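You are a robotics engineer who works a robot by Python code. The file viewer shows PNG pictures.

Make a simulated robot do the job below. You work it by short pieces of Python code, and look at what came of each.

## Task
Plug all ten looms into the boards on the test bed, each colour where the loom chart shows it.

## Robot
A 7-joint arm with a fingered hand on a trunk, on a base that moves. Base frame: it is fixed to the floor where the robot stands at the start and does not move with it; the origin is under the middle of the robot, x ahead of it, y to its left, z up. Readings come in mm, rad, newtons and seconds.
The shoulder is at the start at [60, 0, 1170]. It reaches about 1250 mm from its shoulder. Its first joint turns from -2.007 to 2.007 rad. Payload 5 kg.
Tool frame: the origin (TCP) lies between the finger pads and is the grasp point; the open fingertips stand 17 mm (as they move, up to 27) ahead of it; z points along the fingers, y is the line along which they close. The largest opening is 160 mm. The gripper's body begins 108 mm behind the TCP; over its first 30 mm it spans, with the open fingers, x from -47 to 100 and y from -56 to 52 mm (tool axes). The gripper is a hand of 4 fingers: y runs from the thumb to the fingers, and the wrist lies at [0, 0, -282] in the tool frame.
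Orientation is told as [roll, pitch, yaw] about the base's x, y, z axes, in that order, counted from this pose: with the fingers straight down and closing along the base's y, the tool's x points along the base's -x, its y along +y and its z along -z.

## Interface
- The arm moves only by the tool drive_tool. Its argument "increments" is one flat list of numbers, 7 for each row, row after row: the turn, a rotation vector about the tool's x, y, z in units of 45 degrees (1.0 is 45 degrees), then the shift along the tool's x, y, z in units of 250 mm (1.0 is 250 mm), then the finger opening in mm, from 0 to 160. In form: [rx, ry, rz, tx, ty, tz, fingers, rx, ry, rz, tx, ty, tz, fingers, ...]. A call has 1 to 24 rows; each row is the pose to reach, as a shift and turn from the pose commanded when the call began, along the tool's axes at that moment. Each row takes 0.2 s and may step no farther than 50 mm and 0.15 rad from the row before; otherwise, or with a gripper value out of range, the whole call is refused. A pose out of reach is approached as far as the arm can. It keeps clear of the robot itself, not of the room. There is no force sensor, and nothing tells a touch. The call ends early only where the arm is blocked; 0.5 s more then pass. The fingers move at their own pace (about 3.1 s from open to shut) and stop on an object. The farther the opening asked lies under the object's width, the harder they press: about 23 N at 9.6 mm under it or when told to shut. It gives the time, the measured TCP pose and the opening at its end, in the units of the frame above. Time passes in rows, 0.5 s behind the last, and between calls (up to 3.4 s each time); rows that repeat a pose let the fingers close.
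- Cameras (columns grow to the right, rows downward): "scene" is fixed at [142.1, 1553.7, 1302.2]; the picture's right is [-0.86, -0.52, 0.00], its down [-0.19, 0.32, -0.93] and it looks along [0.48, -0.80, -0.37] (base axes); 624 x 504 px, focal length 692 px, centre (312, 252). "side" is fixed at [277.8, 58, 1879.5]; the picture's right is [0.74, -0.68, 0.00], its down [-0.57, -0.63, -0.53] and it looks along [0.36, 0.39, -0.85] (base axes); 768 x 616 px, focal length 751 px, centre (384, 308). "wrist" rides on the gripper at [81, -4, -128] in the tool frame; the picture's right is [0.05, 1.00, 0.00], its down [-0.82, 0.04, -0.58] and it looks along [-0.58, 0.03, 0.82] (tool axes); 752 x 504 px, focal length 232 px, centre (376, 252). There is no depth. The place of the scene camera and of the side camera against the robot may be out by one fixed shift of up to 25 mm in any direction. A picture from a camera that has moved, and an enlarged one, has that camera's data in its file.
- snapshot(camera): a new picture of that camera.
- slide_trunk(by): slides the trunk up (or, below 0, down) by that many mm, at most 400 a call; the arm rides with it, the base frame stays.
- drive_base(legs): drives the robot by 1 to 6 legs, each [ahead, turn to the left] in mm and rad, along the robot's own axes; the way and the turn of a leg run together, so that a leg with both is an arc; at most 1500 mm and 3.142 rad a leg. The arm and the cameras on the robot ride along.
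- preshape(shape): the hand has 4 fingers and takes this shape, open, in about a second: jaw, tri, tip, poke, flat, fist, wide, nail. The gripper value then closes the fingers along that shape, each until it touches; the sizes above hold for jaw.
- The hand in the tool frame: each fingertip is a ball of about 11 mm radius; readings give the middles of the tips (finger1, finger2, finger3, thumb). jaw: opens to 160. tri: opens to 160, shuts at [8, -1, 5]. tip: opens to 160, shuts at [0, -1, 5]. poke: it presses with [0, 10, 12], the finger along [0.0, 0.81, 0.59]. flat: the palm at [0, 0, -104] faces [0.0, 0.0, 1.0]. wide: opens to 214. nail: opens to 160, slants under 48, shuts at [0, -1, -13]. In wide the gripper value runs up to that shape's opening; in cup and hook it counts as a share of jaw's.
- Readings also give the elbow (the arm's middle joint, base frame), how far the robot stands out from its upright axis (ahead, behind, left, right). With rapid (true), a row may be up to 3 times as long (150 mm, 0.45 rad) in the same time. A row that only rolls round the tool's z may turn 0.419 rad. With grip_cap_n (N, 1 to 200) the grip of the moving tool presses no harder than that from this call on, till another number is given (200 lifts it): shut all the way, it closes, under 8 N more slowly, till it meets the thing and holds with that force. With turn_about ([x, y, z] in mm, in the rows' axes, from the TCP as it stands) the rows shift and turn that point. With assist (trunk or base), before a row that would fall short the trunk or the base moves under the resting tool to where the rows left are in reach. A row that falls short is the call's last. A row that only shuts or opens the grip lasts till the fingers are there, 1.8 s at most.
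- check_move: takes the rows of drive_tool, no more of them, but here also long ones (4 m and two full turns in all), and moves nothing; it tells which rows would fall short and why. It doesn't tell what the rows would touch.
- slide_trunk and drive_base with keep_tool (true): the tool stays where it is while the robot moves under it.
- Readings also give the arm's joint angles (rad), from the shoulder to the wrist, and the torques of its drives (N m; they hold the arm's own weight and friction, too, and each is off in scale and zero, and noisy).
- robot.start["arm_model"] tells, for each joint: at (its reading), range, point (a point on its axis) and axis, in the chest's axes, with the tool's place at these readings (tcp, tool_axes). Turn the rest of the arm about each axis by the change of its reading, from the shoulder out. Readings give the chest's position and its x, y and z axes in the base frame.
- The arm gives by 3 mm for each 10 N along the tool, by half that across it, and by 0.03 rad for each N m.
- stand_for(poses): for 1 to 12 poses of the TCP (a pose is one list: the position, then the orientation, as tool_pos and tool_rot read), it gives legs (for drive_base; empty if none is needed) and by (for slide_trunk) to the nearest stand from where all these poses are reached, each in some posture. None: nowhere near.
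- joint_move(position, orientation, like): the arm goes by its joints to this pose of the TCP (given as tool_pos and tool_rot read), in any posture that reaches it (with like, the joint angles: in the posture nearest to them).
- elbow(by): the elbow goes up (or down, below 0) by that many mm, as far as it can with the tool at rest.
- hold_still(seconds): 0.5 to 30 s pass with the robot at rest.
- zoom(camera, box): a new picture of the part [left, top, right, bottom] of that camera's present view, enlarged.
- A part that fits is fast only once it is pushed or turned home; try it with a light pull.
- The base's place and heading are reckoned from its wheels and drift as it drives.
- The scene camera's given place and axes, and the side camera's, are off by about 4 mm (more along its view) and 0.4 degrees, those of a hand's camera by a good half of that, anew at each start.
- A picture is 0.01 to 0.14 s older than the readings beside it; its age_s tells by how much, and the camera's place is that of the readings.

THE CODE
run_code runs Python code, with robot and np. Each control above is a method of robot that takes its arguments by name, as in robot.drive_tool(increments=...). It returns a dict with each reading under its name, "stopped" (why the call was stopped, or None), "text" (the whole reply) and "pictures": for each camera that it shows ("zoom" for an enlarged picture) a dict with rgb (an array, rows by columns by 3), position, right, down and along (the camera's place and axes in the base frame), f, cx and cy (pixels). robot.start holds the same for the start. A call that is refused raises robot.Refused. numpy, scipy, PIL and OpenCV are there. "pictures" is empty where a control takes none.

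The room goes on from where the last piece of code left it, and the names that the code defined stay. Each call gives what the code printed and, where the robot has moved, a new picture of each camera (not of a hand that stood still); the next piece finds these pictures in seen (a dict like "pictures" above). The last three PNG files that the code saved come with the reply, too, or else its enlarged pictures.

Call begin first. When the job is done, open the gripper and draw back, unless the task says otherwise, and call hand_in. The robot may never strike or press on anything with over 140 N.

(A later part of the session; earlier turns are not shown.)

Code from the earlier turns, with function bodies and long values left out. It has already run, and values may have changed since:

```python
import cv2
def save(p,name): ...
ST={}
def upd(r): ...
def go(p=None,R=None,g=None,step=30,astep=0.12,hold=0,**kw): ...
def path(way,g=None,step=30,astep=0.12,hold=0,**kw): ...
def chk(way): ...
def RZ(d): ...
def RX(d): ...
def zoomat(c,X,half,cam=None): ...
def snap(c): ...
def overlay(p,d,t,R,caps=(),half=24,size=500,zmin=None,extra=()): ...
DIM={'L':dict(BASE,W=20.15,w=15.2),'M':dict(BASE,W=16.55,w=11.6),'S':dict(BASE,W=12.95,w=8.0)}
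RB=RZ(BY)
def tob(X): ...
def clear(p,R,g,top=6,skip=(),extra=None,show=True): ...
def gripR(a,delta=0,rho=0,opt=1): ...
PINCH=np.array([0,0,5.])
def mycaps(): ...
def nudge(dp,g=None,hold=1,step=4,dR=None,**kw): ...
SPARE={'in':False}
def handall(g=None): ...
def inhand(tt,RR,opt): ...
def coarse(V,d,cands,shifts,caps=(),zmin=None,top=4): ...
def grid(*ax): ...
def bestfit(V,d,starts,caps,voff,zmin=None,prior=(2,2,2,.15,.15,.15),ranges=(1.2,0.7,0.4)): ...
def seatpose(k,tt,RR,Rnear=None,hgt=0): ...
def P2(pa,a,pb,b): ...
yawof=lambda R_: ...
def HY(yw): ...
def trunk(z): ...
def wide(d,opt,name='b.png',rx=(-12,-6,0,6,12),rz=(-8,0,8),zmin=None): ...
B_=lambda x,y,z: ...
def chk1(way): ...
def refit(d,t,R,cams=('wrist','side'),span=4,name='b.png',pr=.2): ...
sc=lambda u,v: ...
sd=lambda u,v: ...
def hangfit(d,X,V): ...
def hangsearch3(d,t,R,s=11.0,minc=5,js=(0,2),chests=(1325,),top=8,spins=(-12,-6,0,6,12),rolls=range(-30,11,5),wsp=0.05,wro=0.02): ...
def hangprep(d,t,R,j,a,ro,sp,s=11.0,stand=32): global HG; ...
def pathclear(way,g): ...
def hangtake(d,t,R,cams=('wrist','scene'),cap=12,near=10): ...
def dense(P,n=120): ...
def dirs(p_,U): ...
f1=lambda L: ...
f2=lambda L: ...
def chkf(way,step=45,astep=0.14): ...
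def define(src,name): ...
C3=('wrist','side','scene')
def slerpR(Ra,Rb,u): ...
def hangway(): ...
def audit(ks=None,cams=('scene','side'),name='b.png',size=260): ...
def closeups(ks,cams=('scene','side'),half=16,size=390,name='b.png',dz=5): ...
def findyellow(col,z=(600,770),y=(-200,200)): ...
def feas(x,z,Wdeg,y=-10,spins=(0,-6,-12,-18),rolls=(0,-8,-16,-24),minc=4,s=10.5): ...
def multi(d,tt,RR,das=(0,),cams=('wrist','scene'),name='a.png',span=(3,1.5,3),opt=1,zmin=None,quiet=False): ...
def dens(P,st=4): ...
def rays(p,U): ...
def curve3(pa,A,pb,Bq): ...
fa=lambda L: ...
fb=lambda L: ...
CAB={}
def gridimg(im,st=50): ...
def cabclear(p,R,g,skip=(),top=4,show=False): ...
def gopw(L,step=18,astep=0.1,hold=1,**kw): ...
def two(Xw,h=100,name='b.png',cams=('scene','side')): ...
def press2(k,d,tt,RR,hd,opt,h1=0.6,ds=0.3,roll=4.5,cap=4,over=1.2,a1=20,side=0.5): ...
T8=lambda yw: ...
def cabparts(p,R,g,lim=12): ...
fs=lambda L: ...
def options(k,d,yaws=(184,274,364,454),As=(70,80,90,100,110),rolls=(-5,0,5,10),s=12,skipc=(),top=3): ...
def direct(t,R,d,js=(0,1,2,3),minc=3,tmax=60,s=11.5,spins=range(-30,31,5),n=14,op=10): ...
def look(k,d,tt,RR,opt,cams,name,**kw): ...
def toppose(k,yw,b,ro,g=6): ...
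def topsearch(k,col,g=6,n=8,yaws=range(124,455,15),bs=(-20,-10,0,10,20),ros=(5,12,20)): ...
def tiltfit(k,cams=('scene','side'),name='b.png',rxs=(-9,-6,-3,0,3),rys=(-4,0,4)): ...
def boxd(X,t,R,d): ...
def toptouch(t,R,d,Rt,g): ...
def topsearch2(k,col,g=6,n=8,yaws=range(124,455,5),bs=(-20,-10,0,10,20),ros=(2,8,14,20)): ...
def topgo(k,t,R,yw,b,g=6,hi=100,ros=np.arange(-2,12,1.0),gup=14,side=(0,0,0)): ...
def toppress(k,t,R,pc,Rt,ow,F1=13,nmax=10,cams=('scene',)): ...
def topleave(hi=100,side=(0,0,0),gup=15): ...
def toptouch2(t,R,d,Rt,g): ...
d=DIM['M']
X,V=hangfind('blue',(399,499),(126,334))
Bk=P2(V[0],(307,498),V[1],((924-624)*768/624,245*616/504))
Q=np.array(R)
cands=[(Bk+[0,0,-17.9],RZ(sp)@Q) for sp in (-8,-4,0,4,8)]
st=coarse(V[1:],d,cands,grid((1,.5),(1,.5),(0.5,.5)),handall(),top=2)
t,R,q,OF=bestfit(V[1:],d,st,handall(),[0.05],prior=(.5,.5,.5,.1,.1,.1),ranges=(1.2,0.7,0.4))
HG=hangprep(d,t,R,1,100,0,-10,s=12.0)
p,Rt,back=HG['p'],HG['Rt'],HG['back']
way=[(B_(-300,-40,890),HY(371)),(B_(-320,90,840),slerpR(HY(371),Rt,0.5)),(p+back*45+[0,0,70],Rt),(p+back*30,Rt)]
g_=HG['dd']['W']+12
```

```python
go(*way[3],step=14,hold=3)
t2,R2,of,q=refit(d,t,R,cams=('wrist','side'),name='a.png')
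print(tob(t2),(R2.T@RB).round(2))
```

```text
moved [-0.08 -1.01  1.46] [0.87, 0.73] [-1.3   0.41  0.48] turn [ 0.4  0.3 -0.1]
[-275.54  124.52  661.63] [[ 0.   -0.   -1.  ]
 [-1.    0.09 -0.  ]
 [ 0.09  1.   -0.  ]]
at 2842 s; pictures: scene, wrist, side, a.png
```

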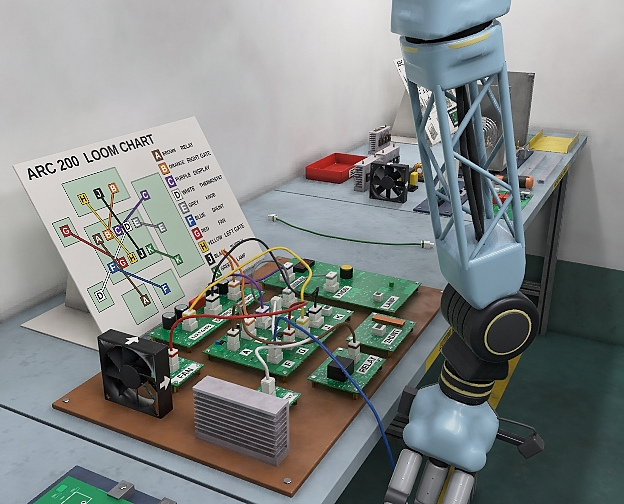

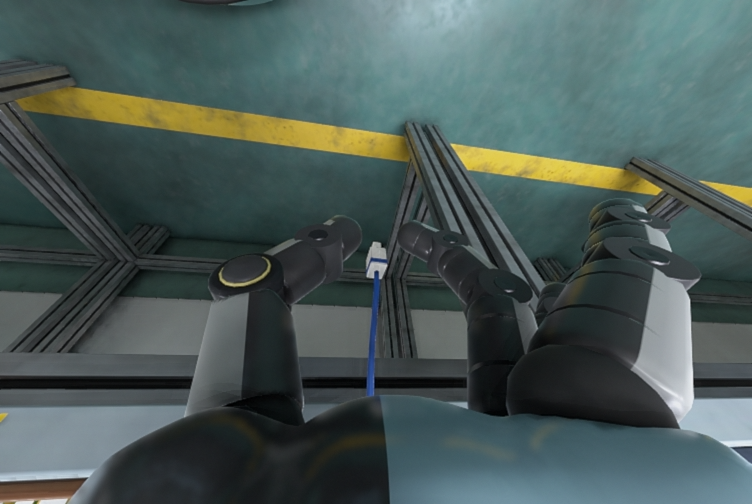

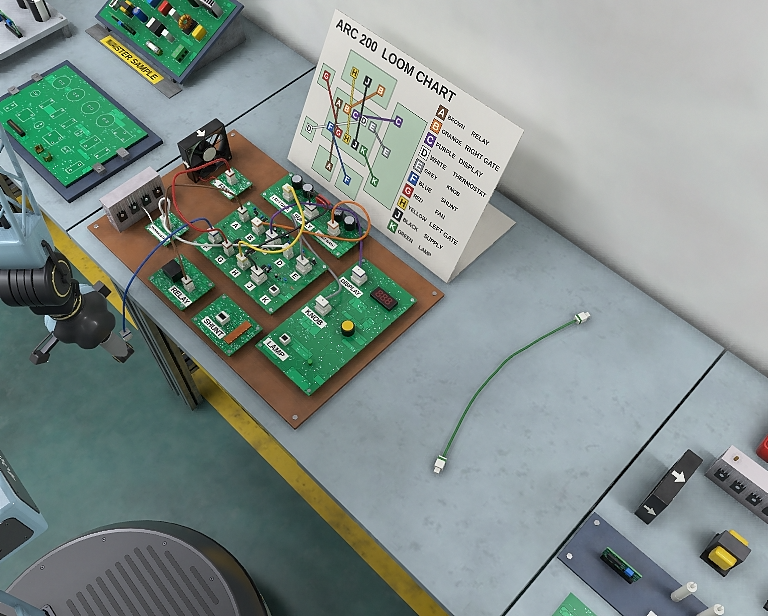

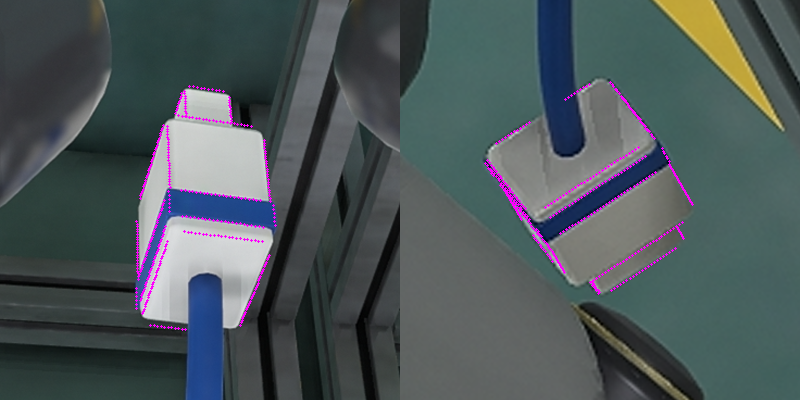

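```python
Rt,back,s=HG['Rt'],HG['back'],HG['s']
w=snap('wrist'); e=t2+of-R2[:,0]*s-(w['tp']+w['tR']@PINCH); print(e@RB)
go(ST['p']+e+back*10,Rt,step=7,hold=3)
t3,R3,of,q=refit(d,t2+of,R2,cams=('wrist',),span=2.5,name='a.png')
w=snap('wrist'); e=t3+of-R3[:,0]*s-(w['tp']+w['tR']@PINCH); print('to go',e@Rt, e@RB)
```

```text
[26.58  1.63  2.7 ]
moved [-1.07 -0.51  0.86] [0.83] [-0. -0.  0.] turn [-0.3  0.   0.6]
to go [-9.14  0.2   1.45] [9.19 1.1  0.2 ]
at 2844 s; pictures: scene, wrist, side, a.png
```

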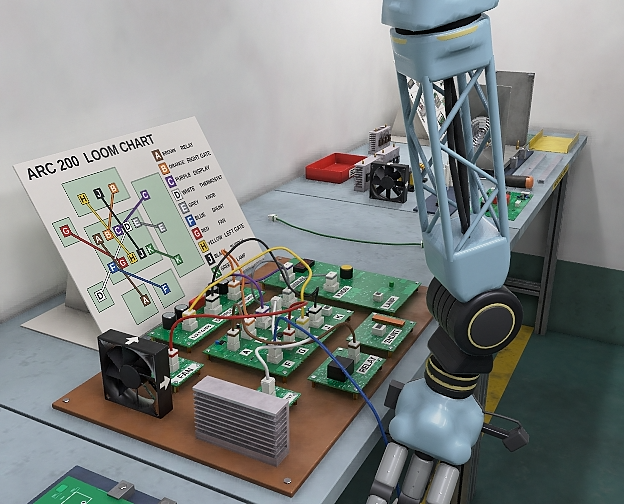

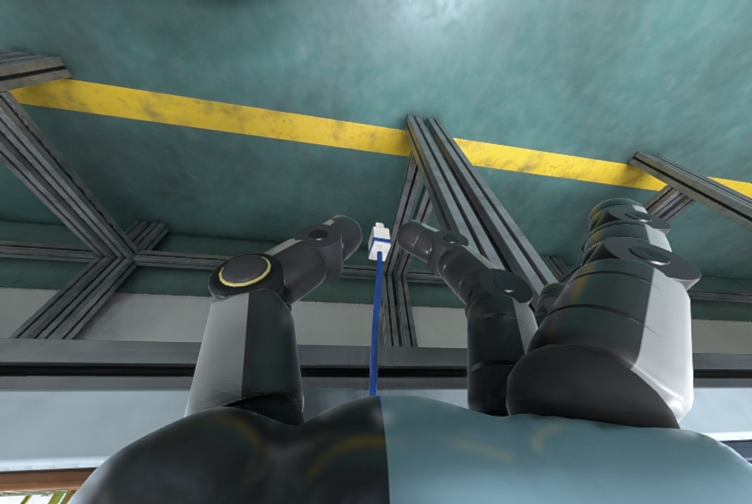

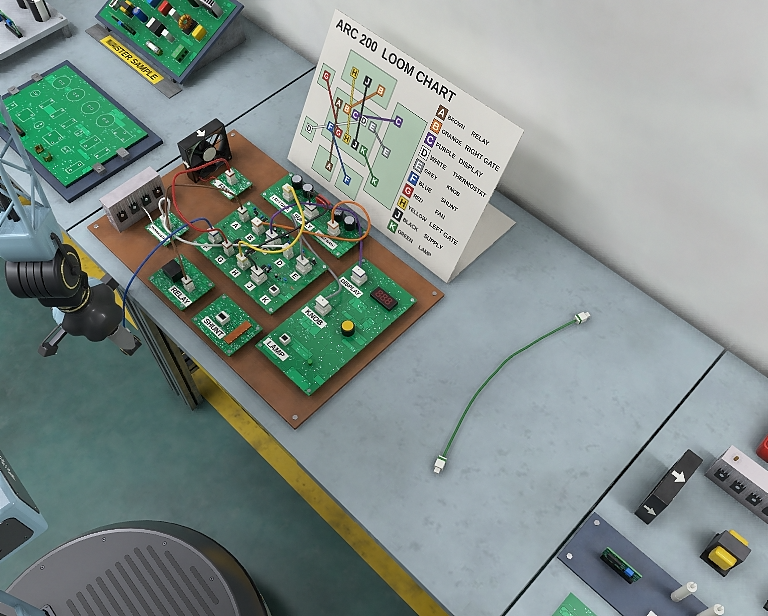

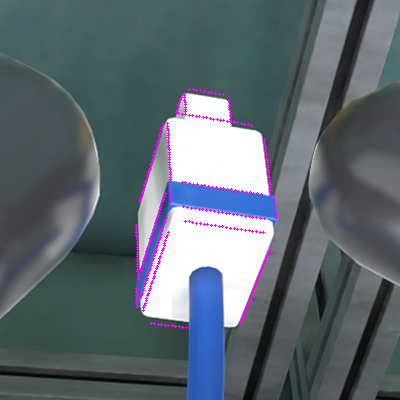

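```python
tm=t3+np.array([1.07,0.51,-0.86])*0.7
w=snap('wrist'); e=tm-R3[:,0]*s-(w['tp']+w['tR']@PINCH); print(e@RB)
go(ST['p']+e,Rt,step=5,hold=3)
V=[zoomat(c_,tm,34) for c_ in ('wrist','side')]
caps=handall()
save(np.hstack([overlay(p_,d,tm,R3,size=450,half=30,caps=caps) for p_ in V]),'a.png')
```

```text
[ 9.96  1.41 -0.4 ]
at 2845 s; pictures: scene, wrist, side, a.png
```

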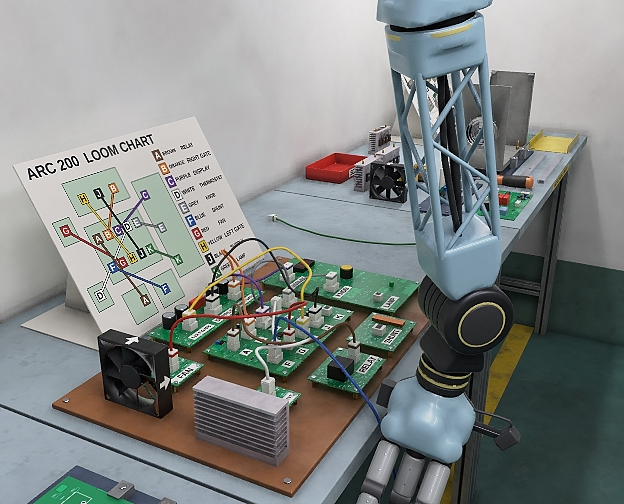

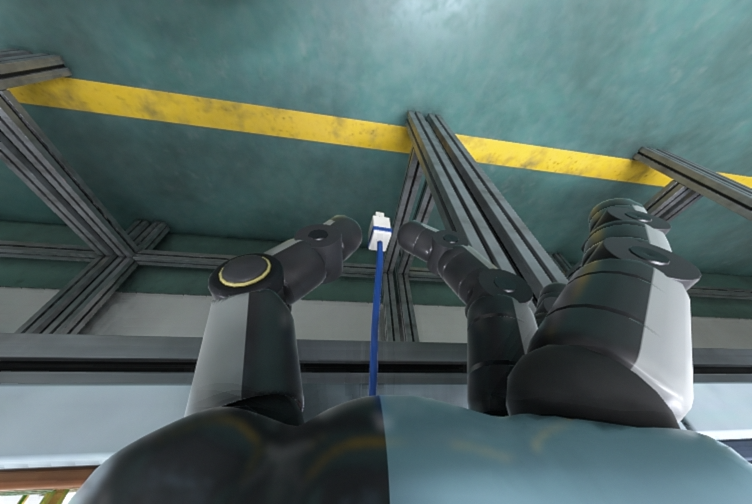

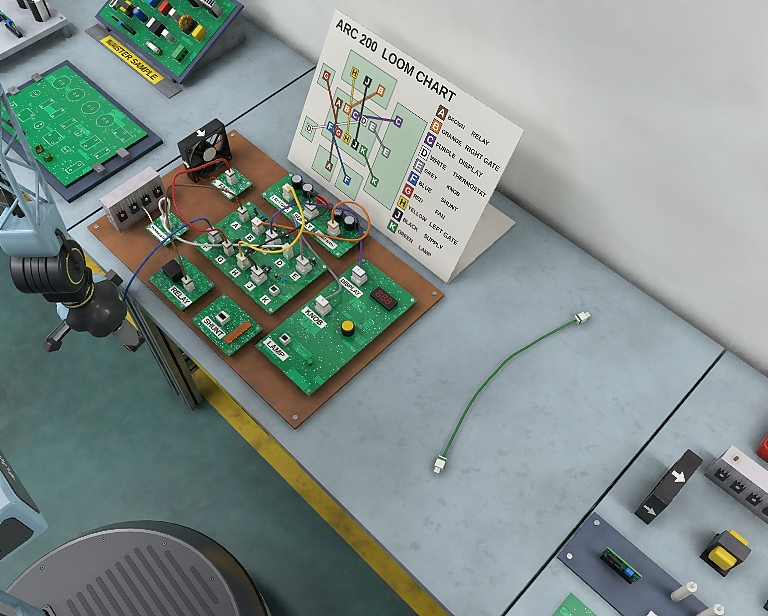

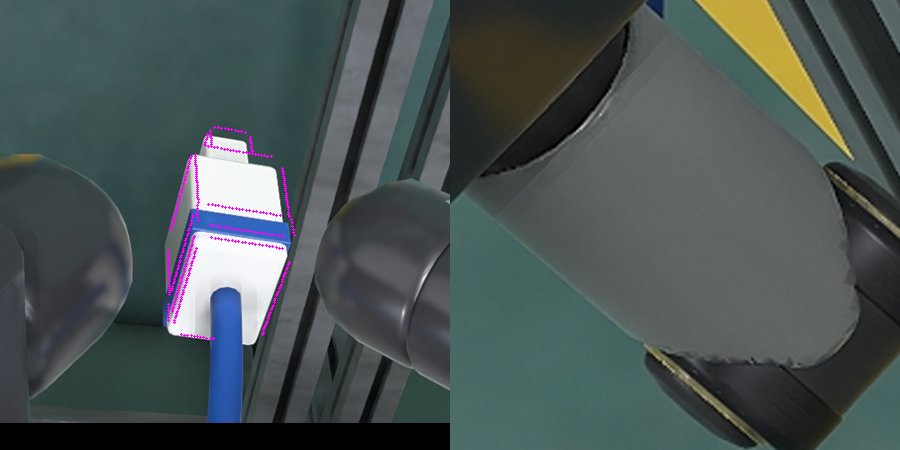

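```python
t4,R4,of,q=refit(d,tm,R3,cams=('wrist',),span=2.0,name='a.png')
w=snap('wrist'); e=t4-R4[:,0]*s-(w['tp']+w['tR']@PINCH); print(e@RB, e@Rt)
# view direction in tool frame
v=(t4-w['position']); v/=np.linalg.norm(v); print(v@RB)
```

```text
moved [ 0.33 -0.67  1.26] [0.88] [-0. -0.  0.] turn [ 0.  -0.  -0.8]
[-0.04 -0.31  0.01] [ 0.07 -0.3  -0.04]
[ 0.62  0.13 -0.77]
at 2845 s; pictures: a.png
```

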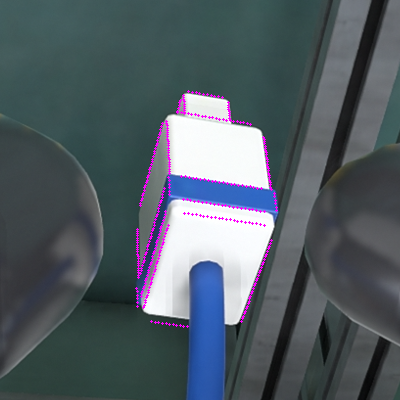

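```python
nudge([0,0,0],g=0,hold=8,grip_cap_n=13); SPARE['in']=True; ft=ST['r']['fingertips']; print('closed',ST['r']['grip_width'],'tips %.1f'%(ft[1][1]-ft[3][1]))
dd=HG['dd']; G=gripR(HG['a'],0,0,1)@RX(-3); RR=G.T; tt=PINCH+RR@[s,0,0]
nudge(RB@[-14,0,25],step=8,hold=1)
print(ST['r']['grip_width'])
tt,RR=multi(dd,tt,RR,das=(-8,0,8),cams=('wrist',),name='a.png',span=(3,2.5,3),opt=1)
```

```text
closed 7.1 tips 25.0
6.7
bed [-290.22  124.58  685.7 ] n [-0.04 -0.02 -1.  ] [0.9] a=102.6 pinch [-13.61   0.79  -2.36] y [-0.07  1.   -0.02] g 6.7
at 2849 s; pictures: scene, wrist, side, a.png
```

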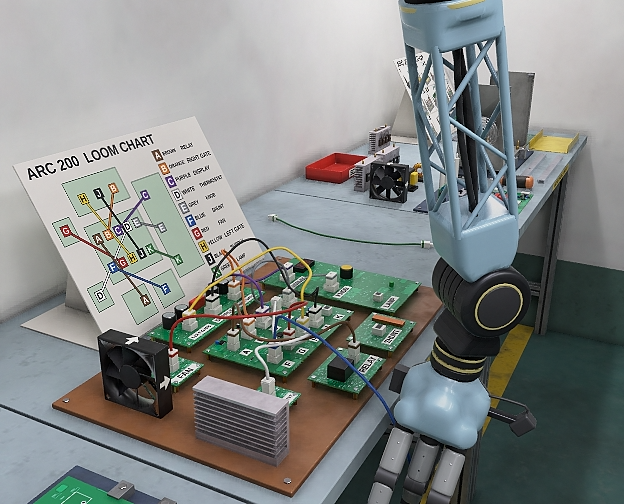

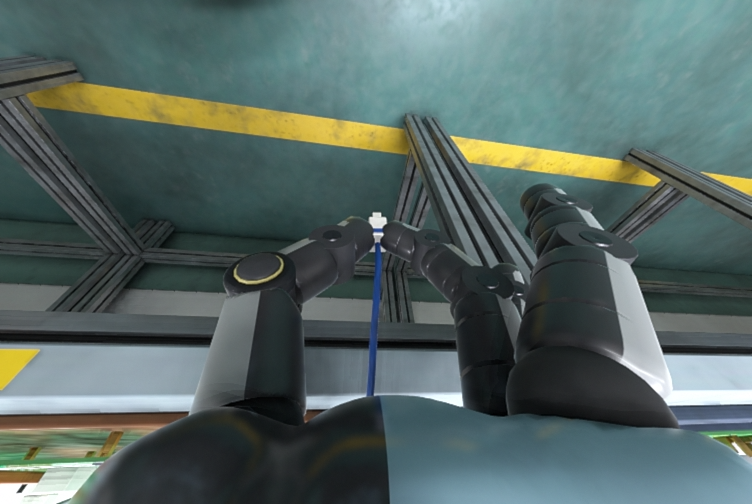

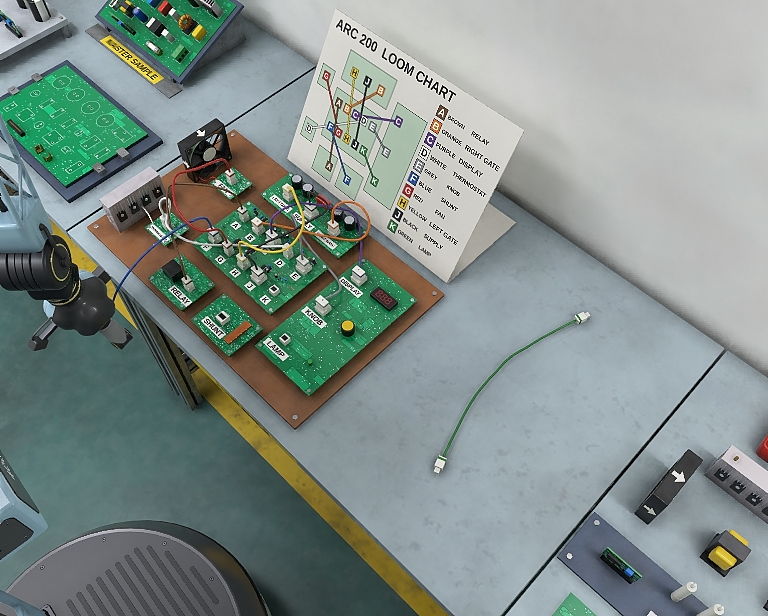

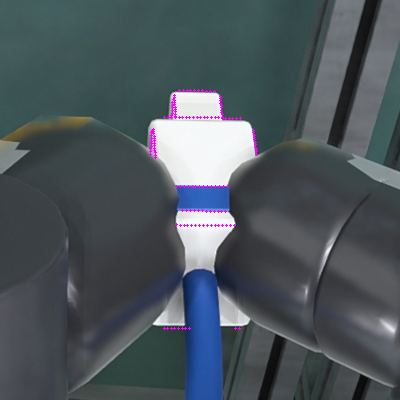

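```python
Rv=HY(yawof(ST['R']))
wy=[(B_(-300,122,775),slerpR(ST['R'],Rv,0.3)),(B_(-290,95,850),slerpR(ST['R'],Rv,0.7)),(B_(-270,40,885),HY(385))]
print(chk(wy),pathclear(wy,7))
```

```text
every row is in reach
fingertips at the last pose, as now bent (base frame): [[345.0, 900.0, 884.0], [408.0, 837.0, 879.0], [399.0, 927.0, 884.0], [419.0, 814.0, 881.0]] (21.1, 'table', 'sp-30')
at 2853 s; pictures: scene, wrist, side
```

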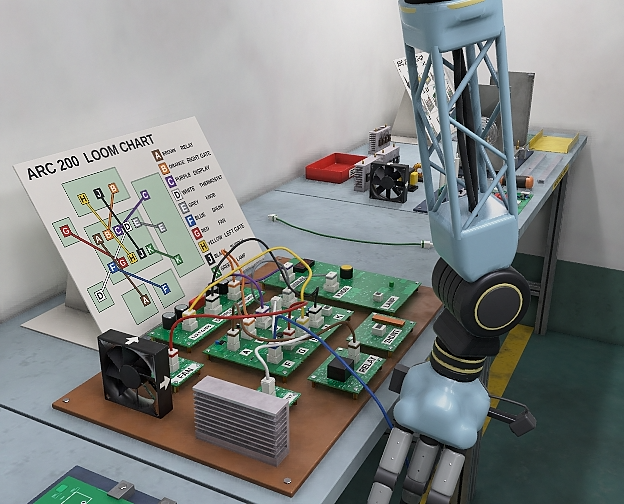

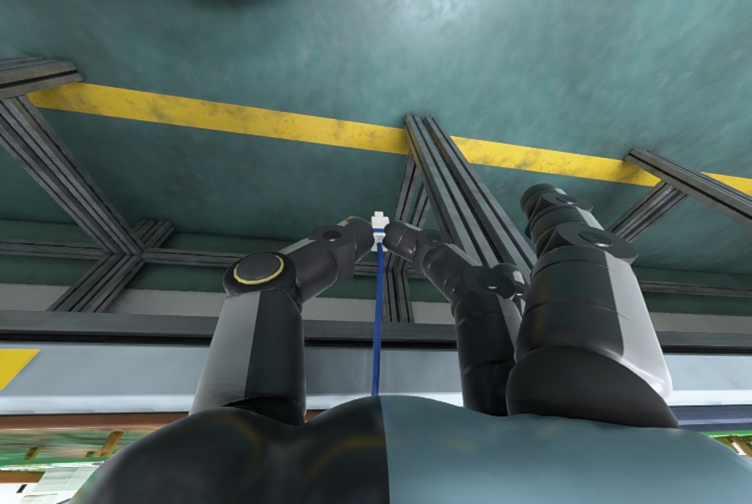

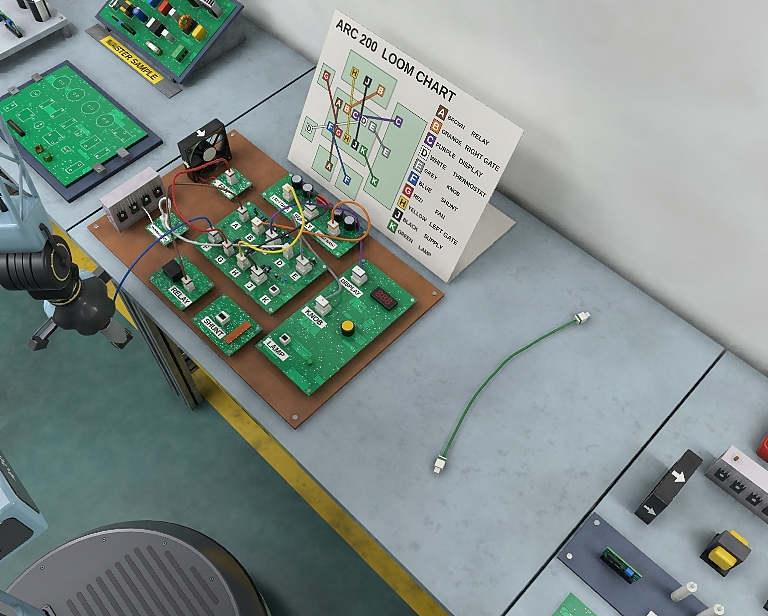

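```python
path(wy[:2],step=16,astep=0.1,hold=1); print(ST['r']['grip_width'],ST['q'])
```

```text
6.6 [-0.79  0.92  0.01  2.3  -0.02 -0.15 -0.92]
at 2859 s; pictures: scene, wrist, side
```

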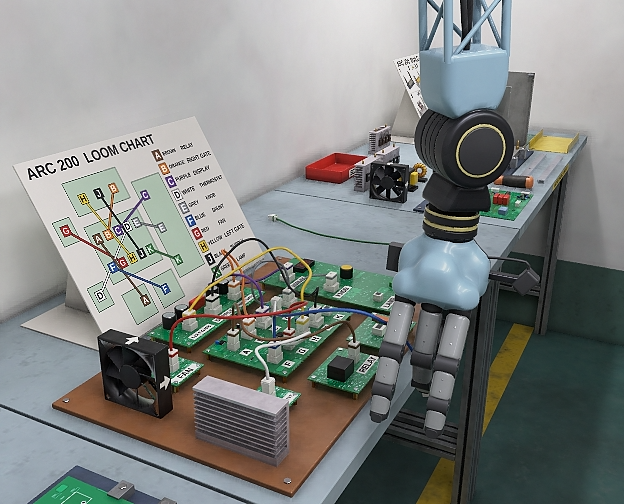

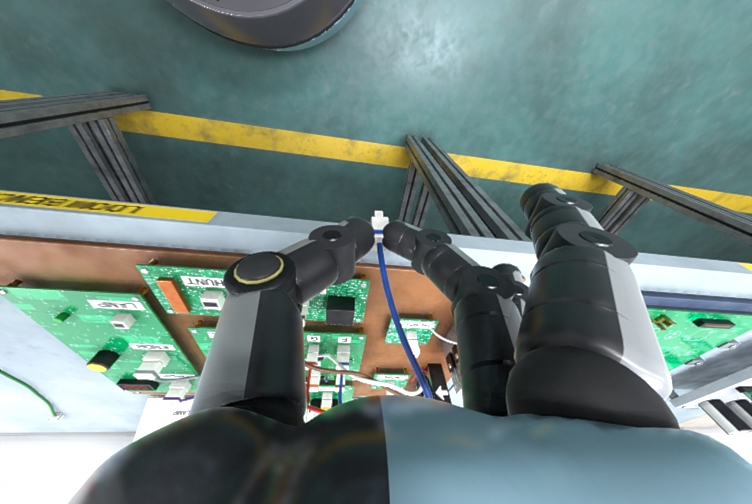

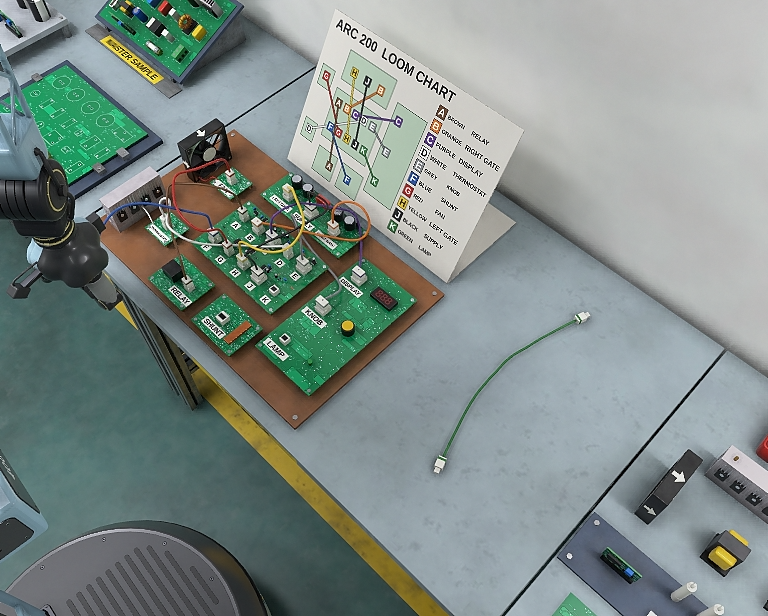

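```python
wy=[(B_(-285,30,880),HY(400)),(B_(-262,-40,885),HY(430))]
print(chk(wy),pathclear(wy,7))
path(wy,step=16,astep=0.1,hold=1); print(ST['r']['grip_width'],ST['q'])
trunk(1150); trunk(1000)
print(ST['r']['grip_width'])
```

```text
every row is in reach
fingertips at the last pose, as now bent (base frame): [[324.0, 753.0, 884.0], [413.0, 753.0, 879.0], [344.0, 810.0, 884.0], [438.0, 744.0, 881.0]] (65.2, 'table', 'tnail')
6.5 [-0.49  0.84 -0.02  2.39 -0.76 -0.07 -1.56]
trunk None 1150.6 [-0.01  0.45  0.53  2.46 -0.52  0.37 -1.82]
trunk None 999.5 [ 0.34  0.11  0.85  2.38 -0.07  0.72 -2.24]
6.5
at 2872 s; pictures: scene, wrist, side
```

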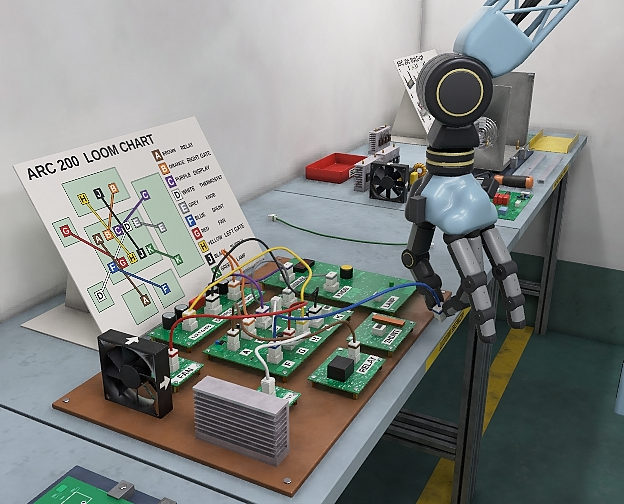

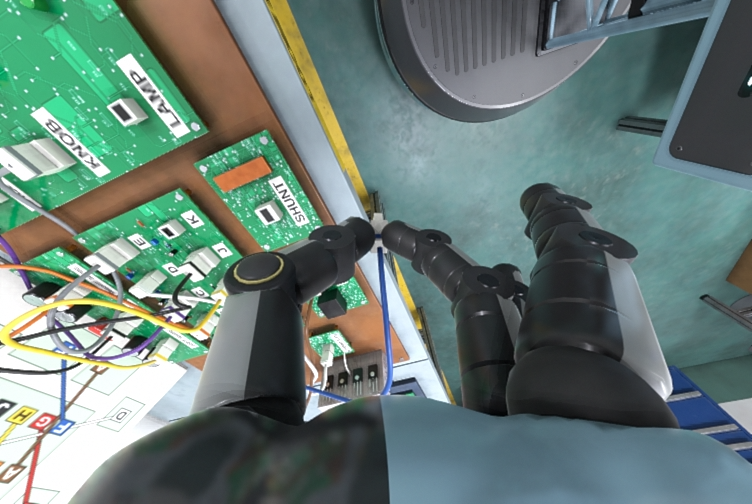

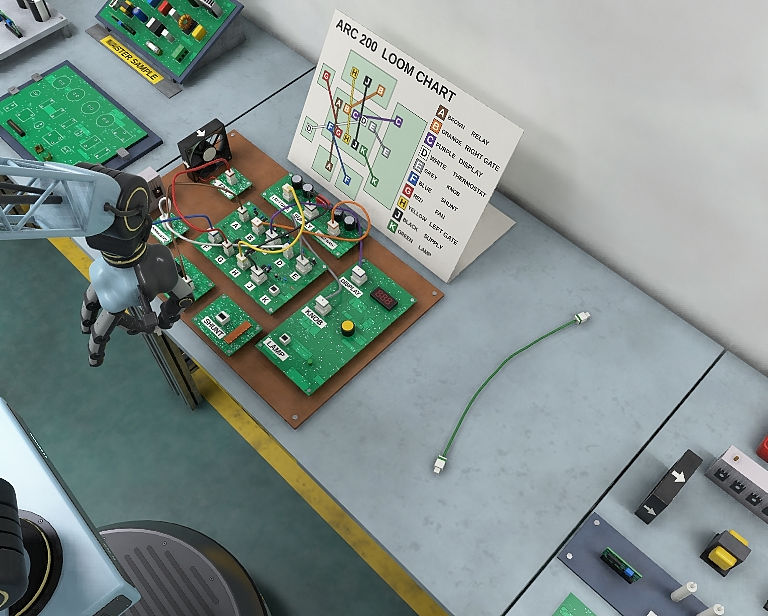

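```python
print(C3)
tt,RR=multi(dd,tt,RR,das=(-8,0,8),cams=C3,name='a.png',span=(2.5,2,2.5),opt=1)
pe,Re=seatpose('SHUNT',tt,RR,Rnear=HY(450),hgt=11.8); print(tob(pe),yawof(Re),(Re[:,2]@RB).round(2))
SPARE['in']=True
clear(pe-[0,0,12.3],Re,6.5,skip=('sSHUNT',),top=5)
wy=[(B_(-215,-62,880),slerpR(ST['R'],Re,0.7)),(pe+[0,0,40],Re),(pe,Re),(pe-[0,0,13],Re)]
print(chk(wy))
```

```text
('wrist', 'side', 'scene')
bed [-263.15  -39.68  864.76] n [-0.1  -0.35 -0.93] [0.42, 0.46, 0.48] a=111.3 pinch [-15.39  -0.61  -4.97] y [-0.09  1.   -0.03] g 6.5
[-162.83  -66.75  845.25] 453.44343114454153 [-0.1   0.36 -0.93]
[(9.1, 'shb', 'tnail'), (12.1, 'shb', 'fnail'), (19.8, 'shunt', 'ttip'), (21.8, 'shunt', 'ftip'), (23.8, 'bed', 'tnail')]
would fall short: row 2, 3, 4 (row 2: the arm would meet the robot's body; short by 51.0 mm and 0.157 rad; another posture of the arm reaches the last pose; with assist the robot looks for a place from which the rows are in reach)
fingertips at the last pose, as now bent (base frame): [[431.0, 693.0, 824.0], [513.0, 729.0, 826.0], [427.0, 748.0, 846.0], [539.0, 730.0, 827.0]]
at 2877 s; pictures: scene, wrist, side, a.png
```

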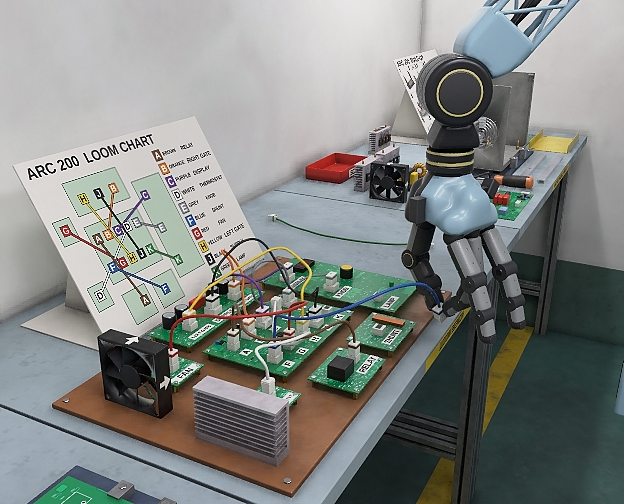

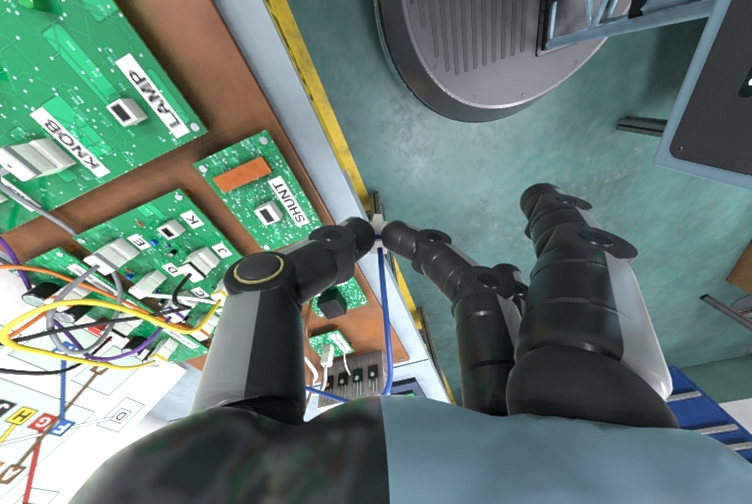

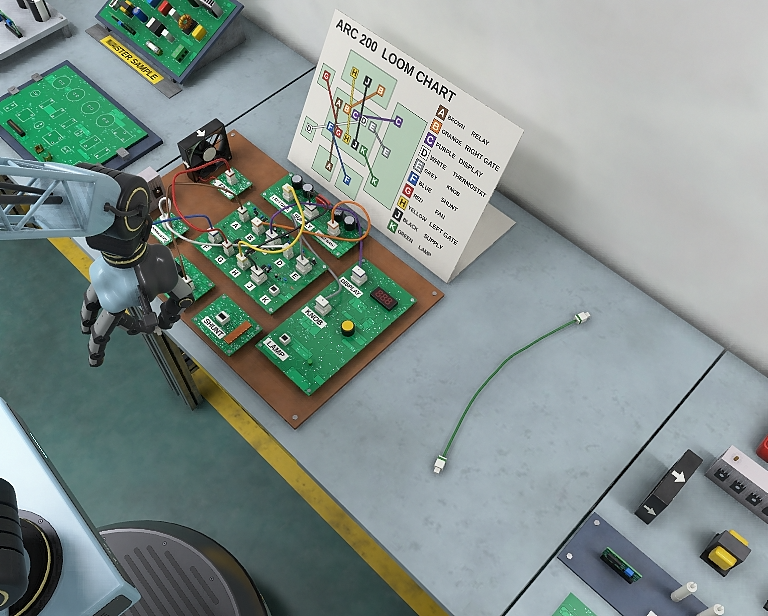

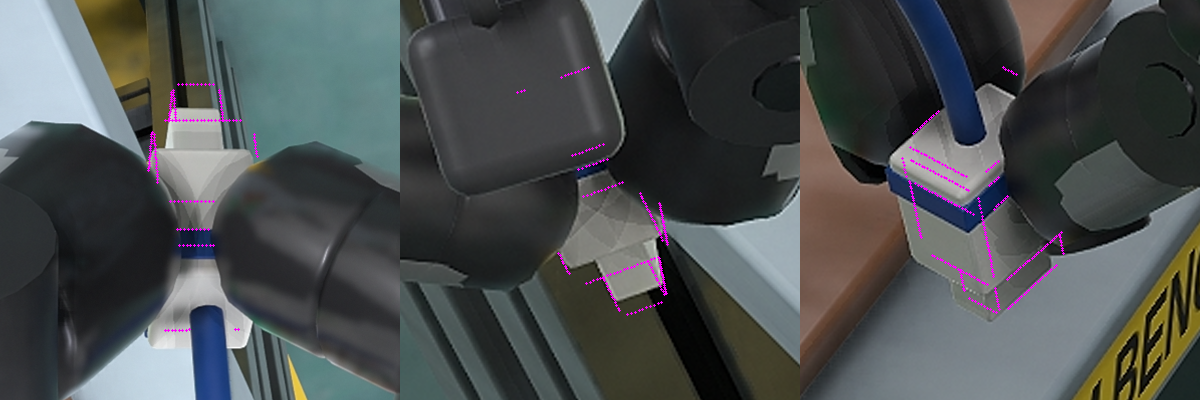

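```python
G=gripR(100,0,0,1)@RX(-3); RR=G.T; tt=PINCH+RR@[12,0,0]
tt,RR=multi(dd,tt,RR,das=(-16,-8,0,8,16),cams=C3,name='a.png',span=(5,2.5,5),opt=1)
tt,RR=wide(dd,1,'b.png',rx=(-7,0,7),rz=(-8,0,8))
```

```text
bed [-263.    -40.43  869.28] n [-0.1  -0.35 -0.93] [0.68, 0.55, 0.3] a=111.3 pinch [-10.47  -0.    -3.53] y [-0.09  0.99 -0.08] g 6.5
[(-2.6, [0.37, 0.52, 0.2]), (-1.7, [0.53, 0.51, 0.23]), (-0.1, [0.52, 0.56, 0.32]), (1.3, [0.65, 0.56, 0.2]), (3.8, [0.58, 0.56, 0.24])]
a 112 s 11.4 h -4.7 y [-0.11  0.99 -0.09] [0.65, 0.56, 0.2]
at 2880 s; pictures: a.png, b.png
```

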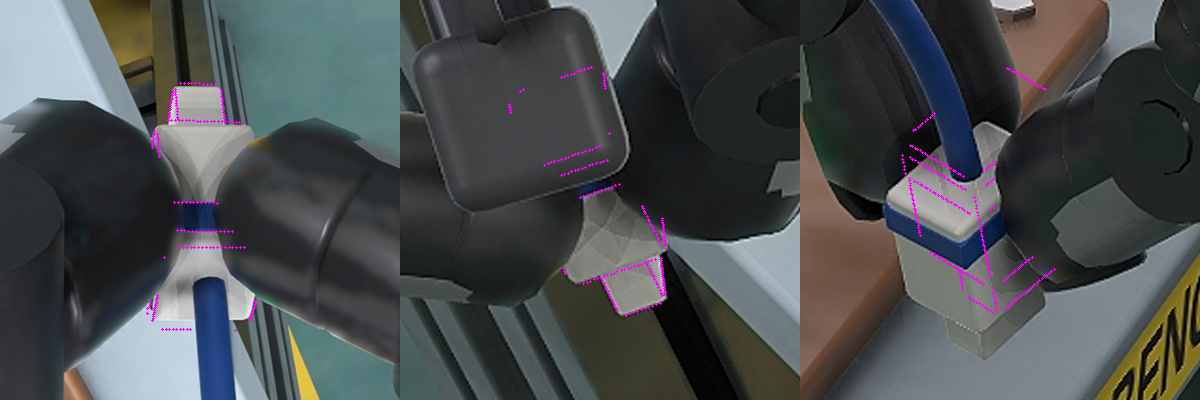

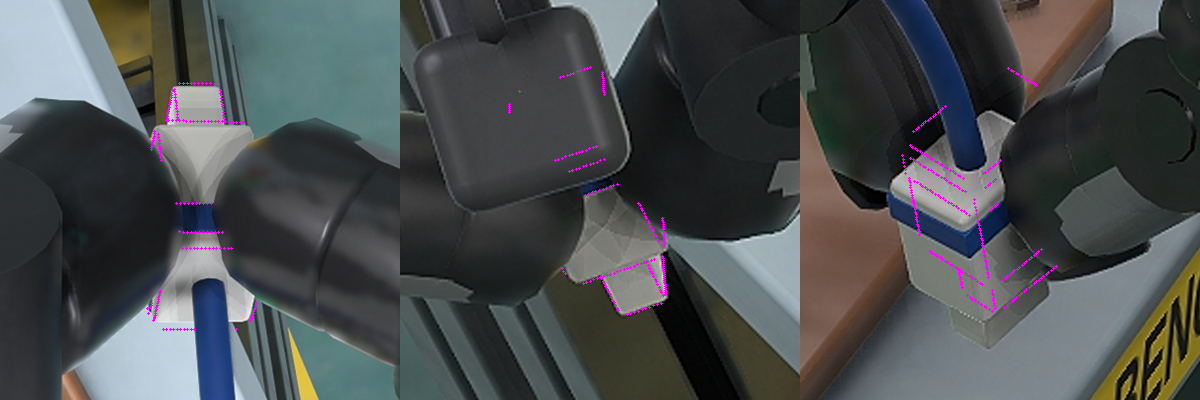

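```python
def brute(d,cams=C3,As=range(84,118,6),span=(6,2,6),name='a.png',opt=1,rxs=(-6,0),top=6):
    t=ST['p']+ST['R']@(PINCH+np.array([0,0,12.])); V=[zoomat(c,t,34) for c in cams]; caps=mycaps(); w=snap('wrist') if cams[0]!='wrist' else V[0]
    cands=[]
    for a in As:
        for rx in rxs:
            G=gripR(a,0,0,opt)@RX(rx); R_=G.T; t_=PINCH+R_@[12,0,0]; cands.append((w['tp']+w['tR']@t_,w['tR']@R_))
    sh=grid((span[0],0.6),(span[1],0.6),(span[2],0.6))@cands[len(cands)//2][1].T
    st=coarse(V,d,cands,sh,caps,None,top=top); print([round(s_[0],2) for s_ in st])
    t,R,q,OF=bestfit(V,d,st,caps,[0.8 if c=='wrist' else 0.15 for c in cams],None,ranges=(2,1.2,.7,.4))
    save(np.hstack([overlay(p,d,t+of,R,size=400,half=24,caps=caps) for p,of in zip(V,OF)]),name)
    o=OF[0] if cams[0]=='wrist' else 0
    tt=w['tR'].T@(t+o-w['tp']); RR=w['tR'].T@R; a,pin=inhand(tt,RR,opt)
    print('bed',tob(t),'n',R[:,0]@RB,q,'a=%.1f'%a,'pinch',pin,'y',RR[1,:],'OF',[o_.round(1) for o_ in OF]); return tt,RR
tt,RR=brute(dd)
tt2,RR2=brute(dd,cams=('scene','side'),name='b.png')
```

```text
[np.float64(0.52), np.float64(0.51), np.float64(0.5), np.float64(0.49), np.float64(0.48), np.float64(0.48)]
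bed [-262.23  -37.02  864.06] n [-0.11 -0.36 -0.93] [0.65, 0.47, 0.89] a=111.7 pinch [-14.04  -0.84  -8.02] y [-0.09  0.99 -0.05] OF [array([0.4, 0.3, 0.7]), array([-0., -0., -0.]), array([ 0.,  0., -0.])]
[np.float64(0.58), np.float64(0.56), np.float64(0.54), np.float64(0.51), np.float64(0.51), np.float64(0.49)]
bed [-262.24  -36.89  863.96] n [-0.1  -0.34 -0.93] [0.84, 0.49] a=110.8 pinch [-14.97  -1.18  -7.77] y [-0.09  0.99 -0.04] OF [array([0., 0., 0.]), array([-0., -0., -0.])]
at 2888 s; pictures: a.png, b.png
```

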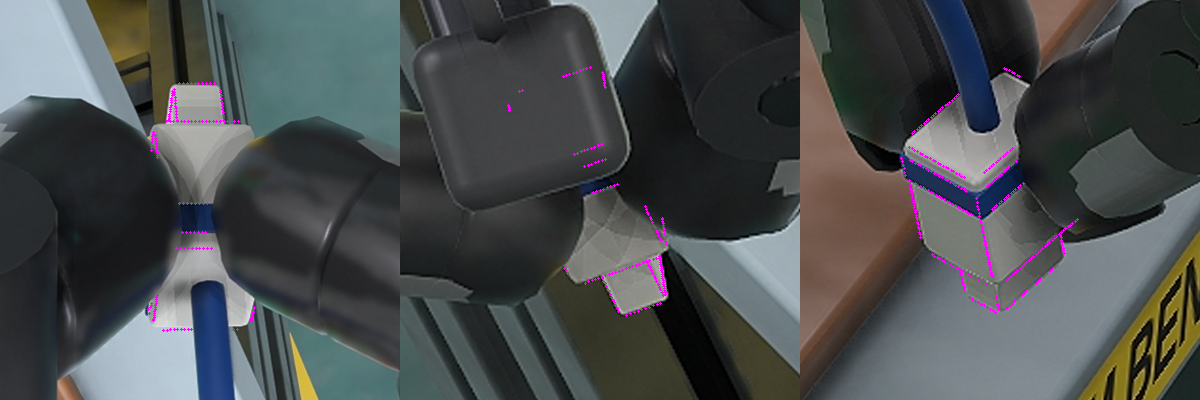

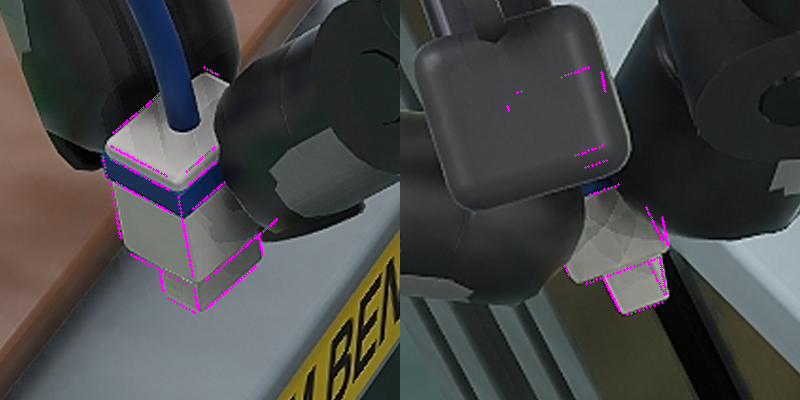

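```python
trunk(1150)
wy=[(B_(-288,20,875),HY(400)),(B_(-298,60,845),HY(372))]
s_=chk(wy); print(s_[:60],pathclear(wy,7)); assert s_.startswith('every')
path(wy,step=22,astep=0.12); print(ST['r']['grip_width'],ST['q'])
trunk(1330); print(ST['r']['grip_width'])
Rt=HG['Rt']; Rv=HY(yawof(Rt))
wy=[(B_(-300,68,775),slerpR(Rv,Rt,0.7)),(B_(-290,72,715),Rt),(B_(-279,72,690),Rt)]
s_=chk(wy); m=pathclear(wy,23); print(s_[:60],m); assert s_.startswith('every') and m[0]>3
path(wy,step=16,astep=0.1,hold=1); print(ST['r']['grip_width'],ST['q'])
```

```text
trunk None 1149.5 [ 0.01  0.45  0.54  2.46 -0.53  0.38 -1.81]
every row is in reach
fingertips at the last pose, as now be (62.8, 'table', 'spn-30')
6.5 [-0.56  0.5   0.18  2.44 -0.24  0.2  -0.83]
trunk None 1328.5 [-0.73  0.93 -0.    2.33 -0.27 -0.15 -0.8 ]
6.5
every row is in reach
fingertips at the last pose, as now be (9.8, 'table', 'spp-30')
6.5 [-0.91  1.31 -0.11  2.15 -0.06 -0.49 -0.79]
at 2903 s; pictures: scene, wrist, side
```

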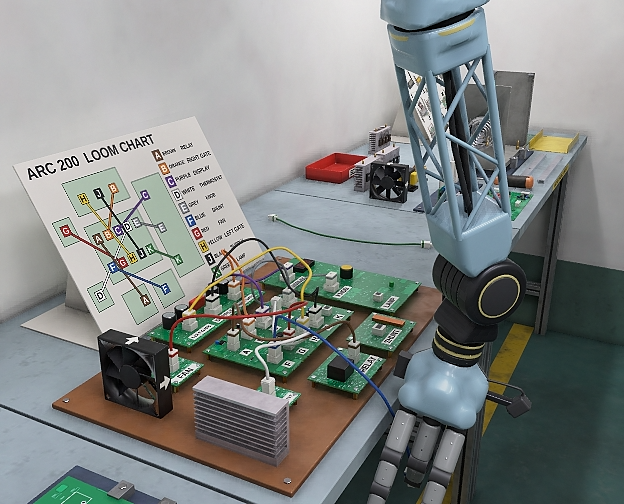

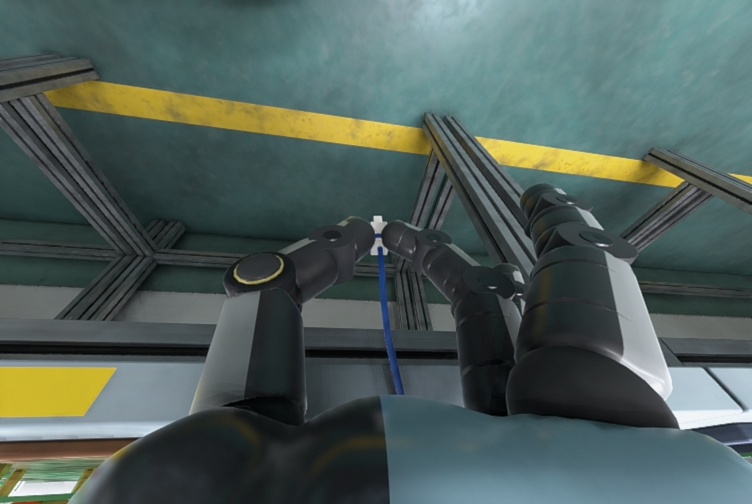

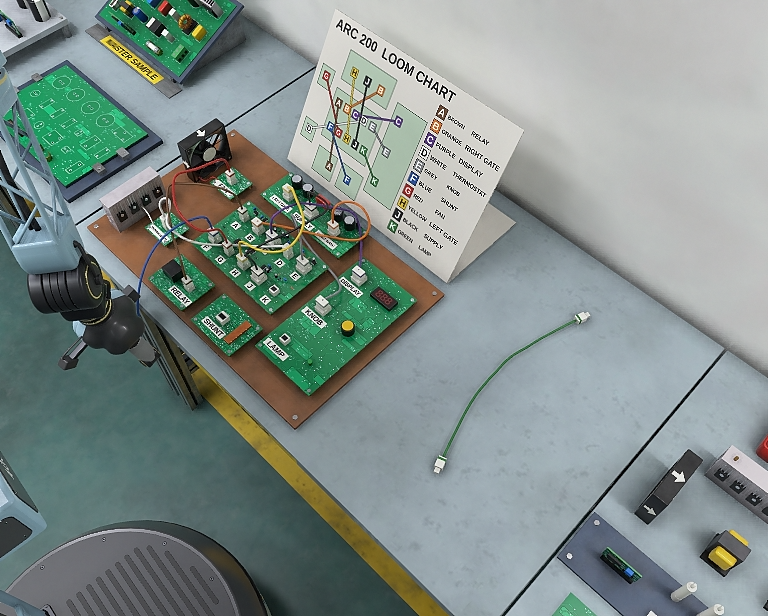

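```python
wy=[(B_(-284,108,678),Rt)]
s_=chk(wy); m=pathclear(wy,23); print(s_[:60],m); assert s_.startswith('every') and m[0]>3
path(wy,step=12,hold=2)
nudge([0,0,0],g=30,hold=5,grip_cap_n=200); SPARE['in']=False
nudge(RB@[-28,0,0],step=8,hold=4)
upd(robot.hold_still(seconds=3))
print(tob(ST['p'])); print(DIM['M'],dd)
```

```text
every row is in reach
fingertips at the last pose, as now be (10.6, 'table', 'spp-30')
[-311.06  109.47  675.8 ]
{'L': 17.9, 'T': 11.5, 'l': 8.05, 't': 5.55, 'b0': 12.0, 'b1': 15.9, 'e': 0.2, 'W': 16.55, 'w': 11.6} {'L': 17.9, 'T': 16.55, 'l': 8.05, 't': 11.6, 'b0': 12.0, 'b1': 15.9, 'e': 0.2, 'W': 11.5, 'w': 5.55}
at 2914 s; pictures: scene, wrist, side
```

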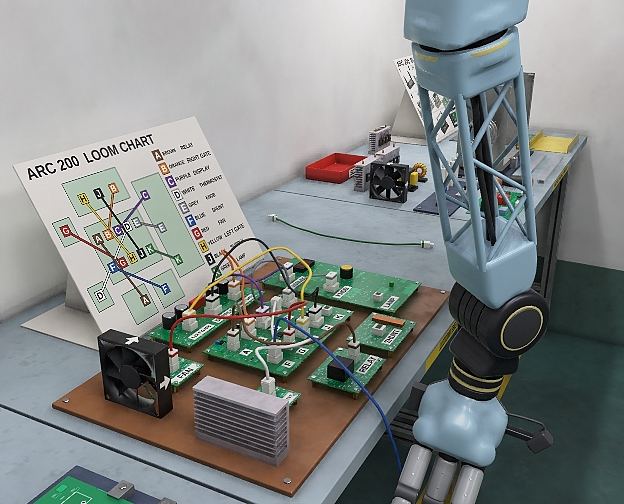

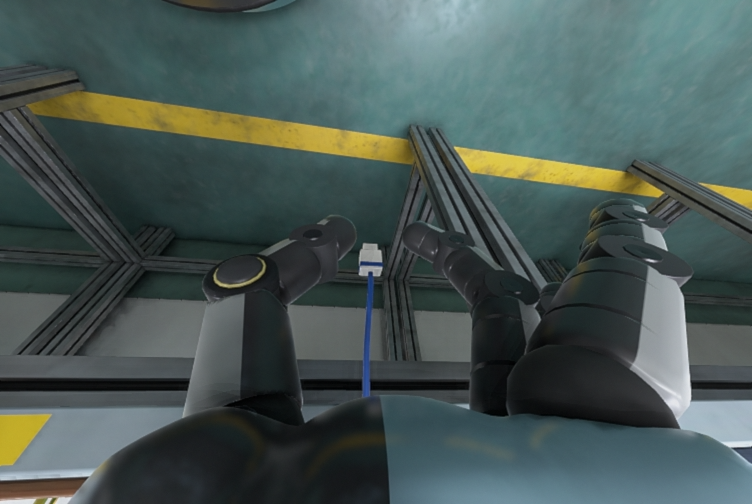

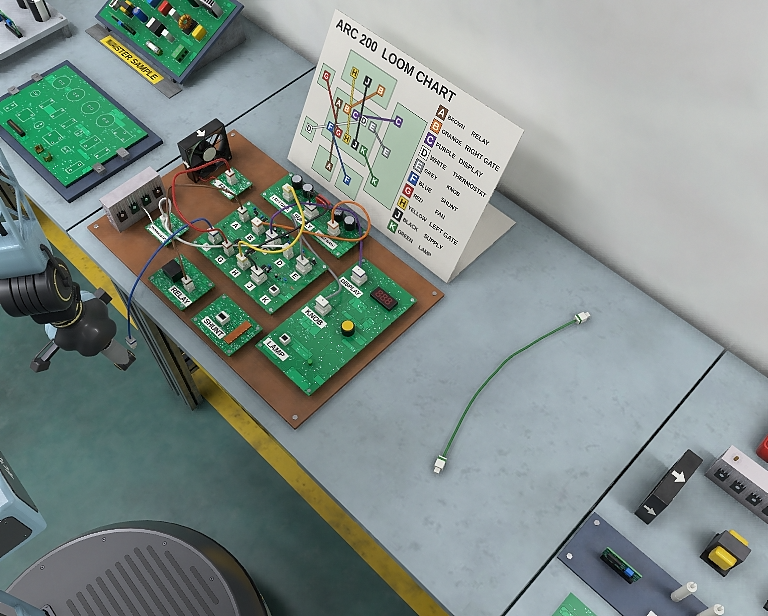

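```python
P0=ST['p'].copy(); X=B_(-272,108,668)
Vs=[]
for off,yw in (((-10,0,0),0),((-14,55,10),0),((-14,-55,10),0),((-55,0,-25),0)):
    pp=P0+RB@np.array(off,float); s_=chk([(pp,Rt)]); assert s_.startswith('every'),s_
    go(pp,Rt,step=14,hold=4)
    Vs.append(zoomat('wrist',X,34))
Vs.append(zoomat('side',X,34))
save(np.hstack([cv2.resize(p['rgb'],(376,252) if p['name']=='wrist' else (314,252)) for p in Vs]),'a.png')
for p_ in Vs: print(p_['name'],tob(p_['position']),p_['rgb'].shape)
```

```text
wrist [-422.96   87.13  787.62] (504, 752, 3)
wrist [-425.61  143.73  796.11] (504, 752, 3)
wrist [-425.03   31.4   796.49] (504, 752, 3)
wrist [-467.01   88.12  762.87] (504, 752, 3)
side [-442.2  -707.45 1872.85] (616, 768, 3)
at 2922 s; pictures: scene, wrist, side, a.png
```

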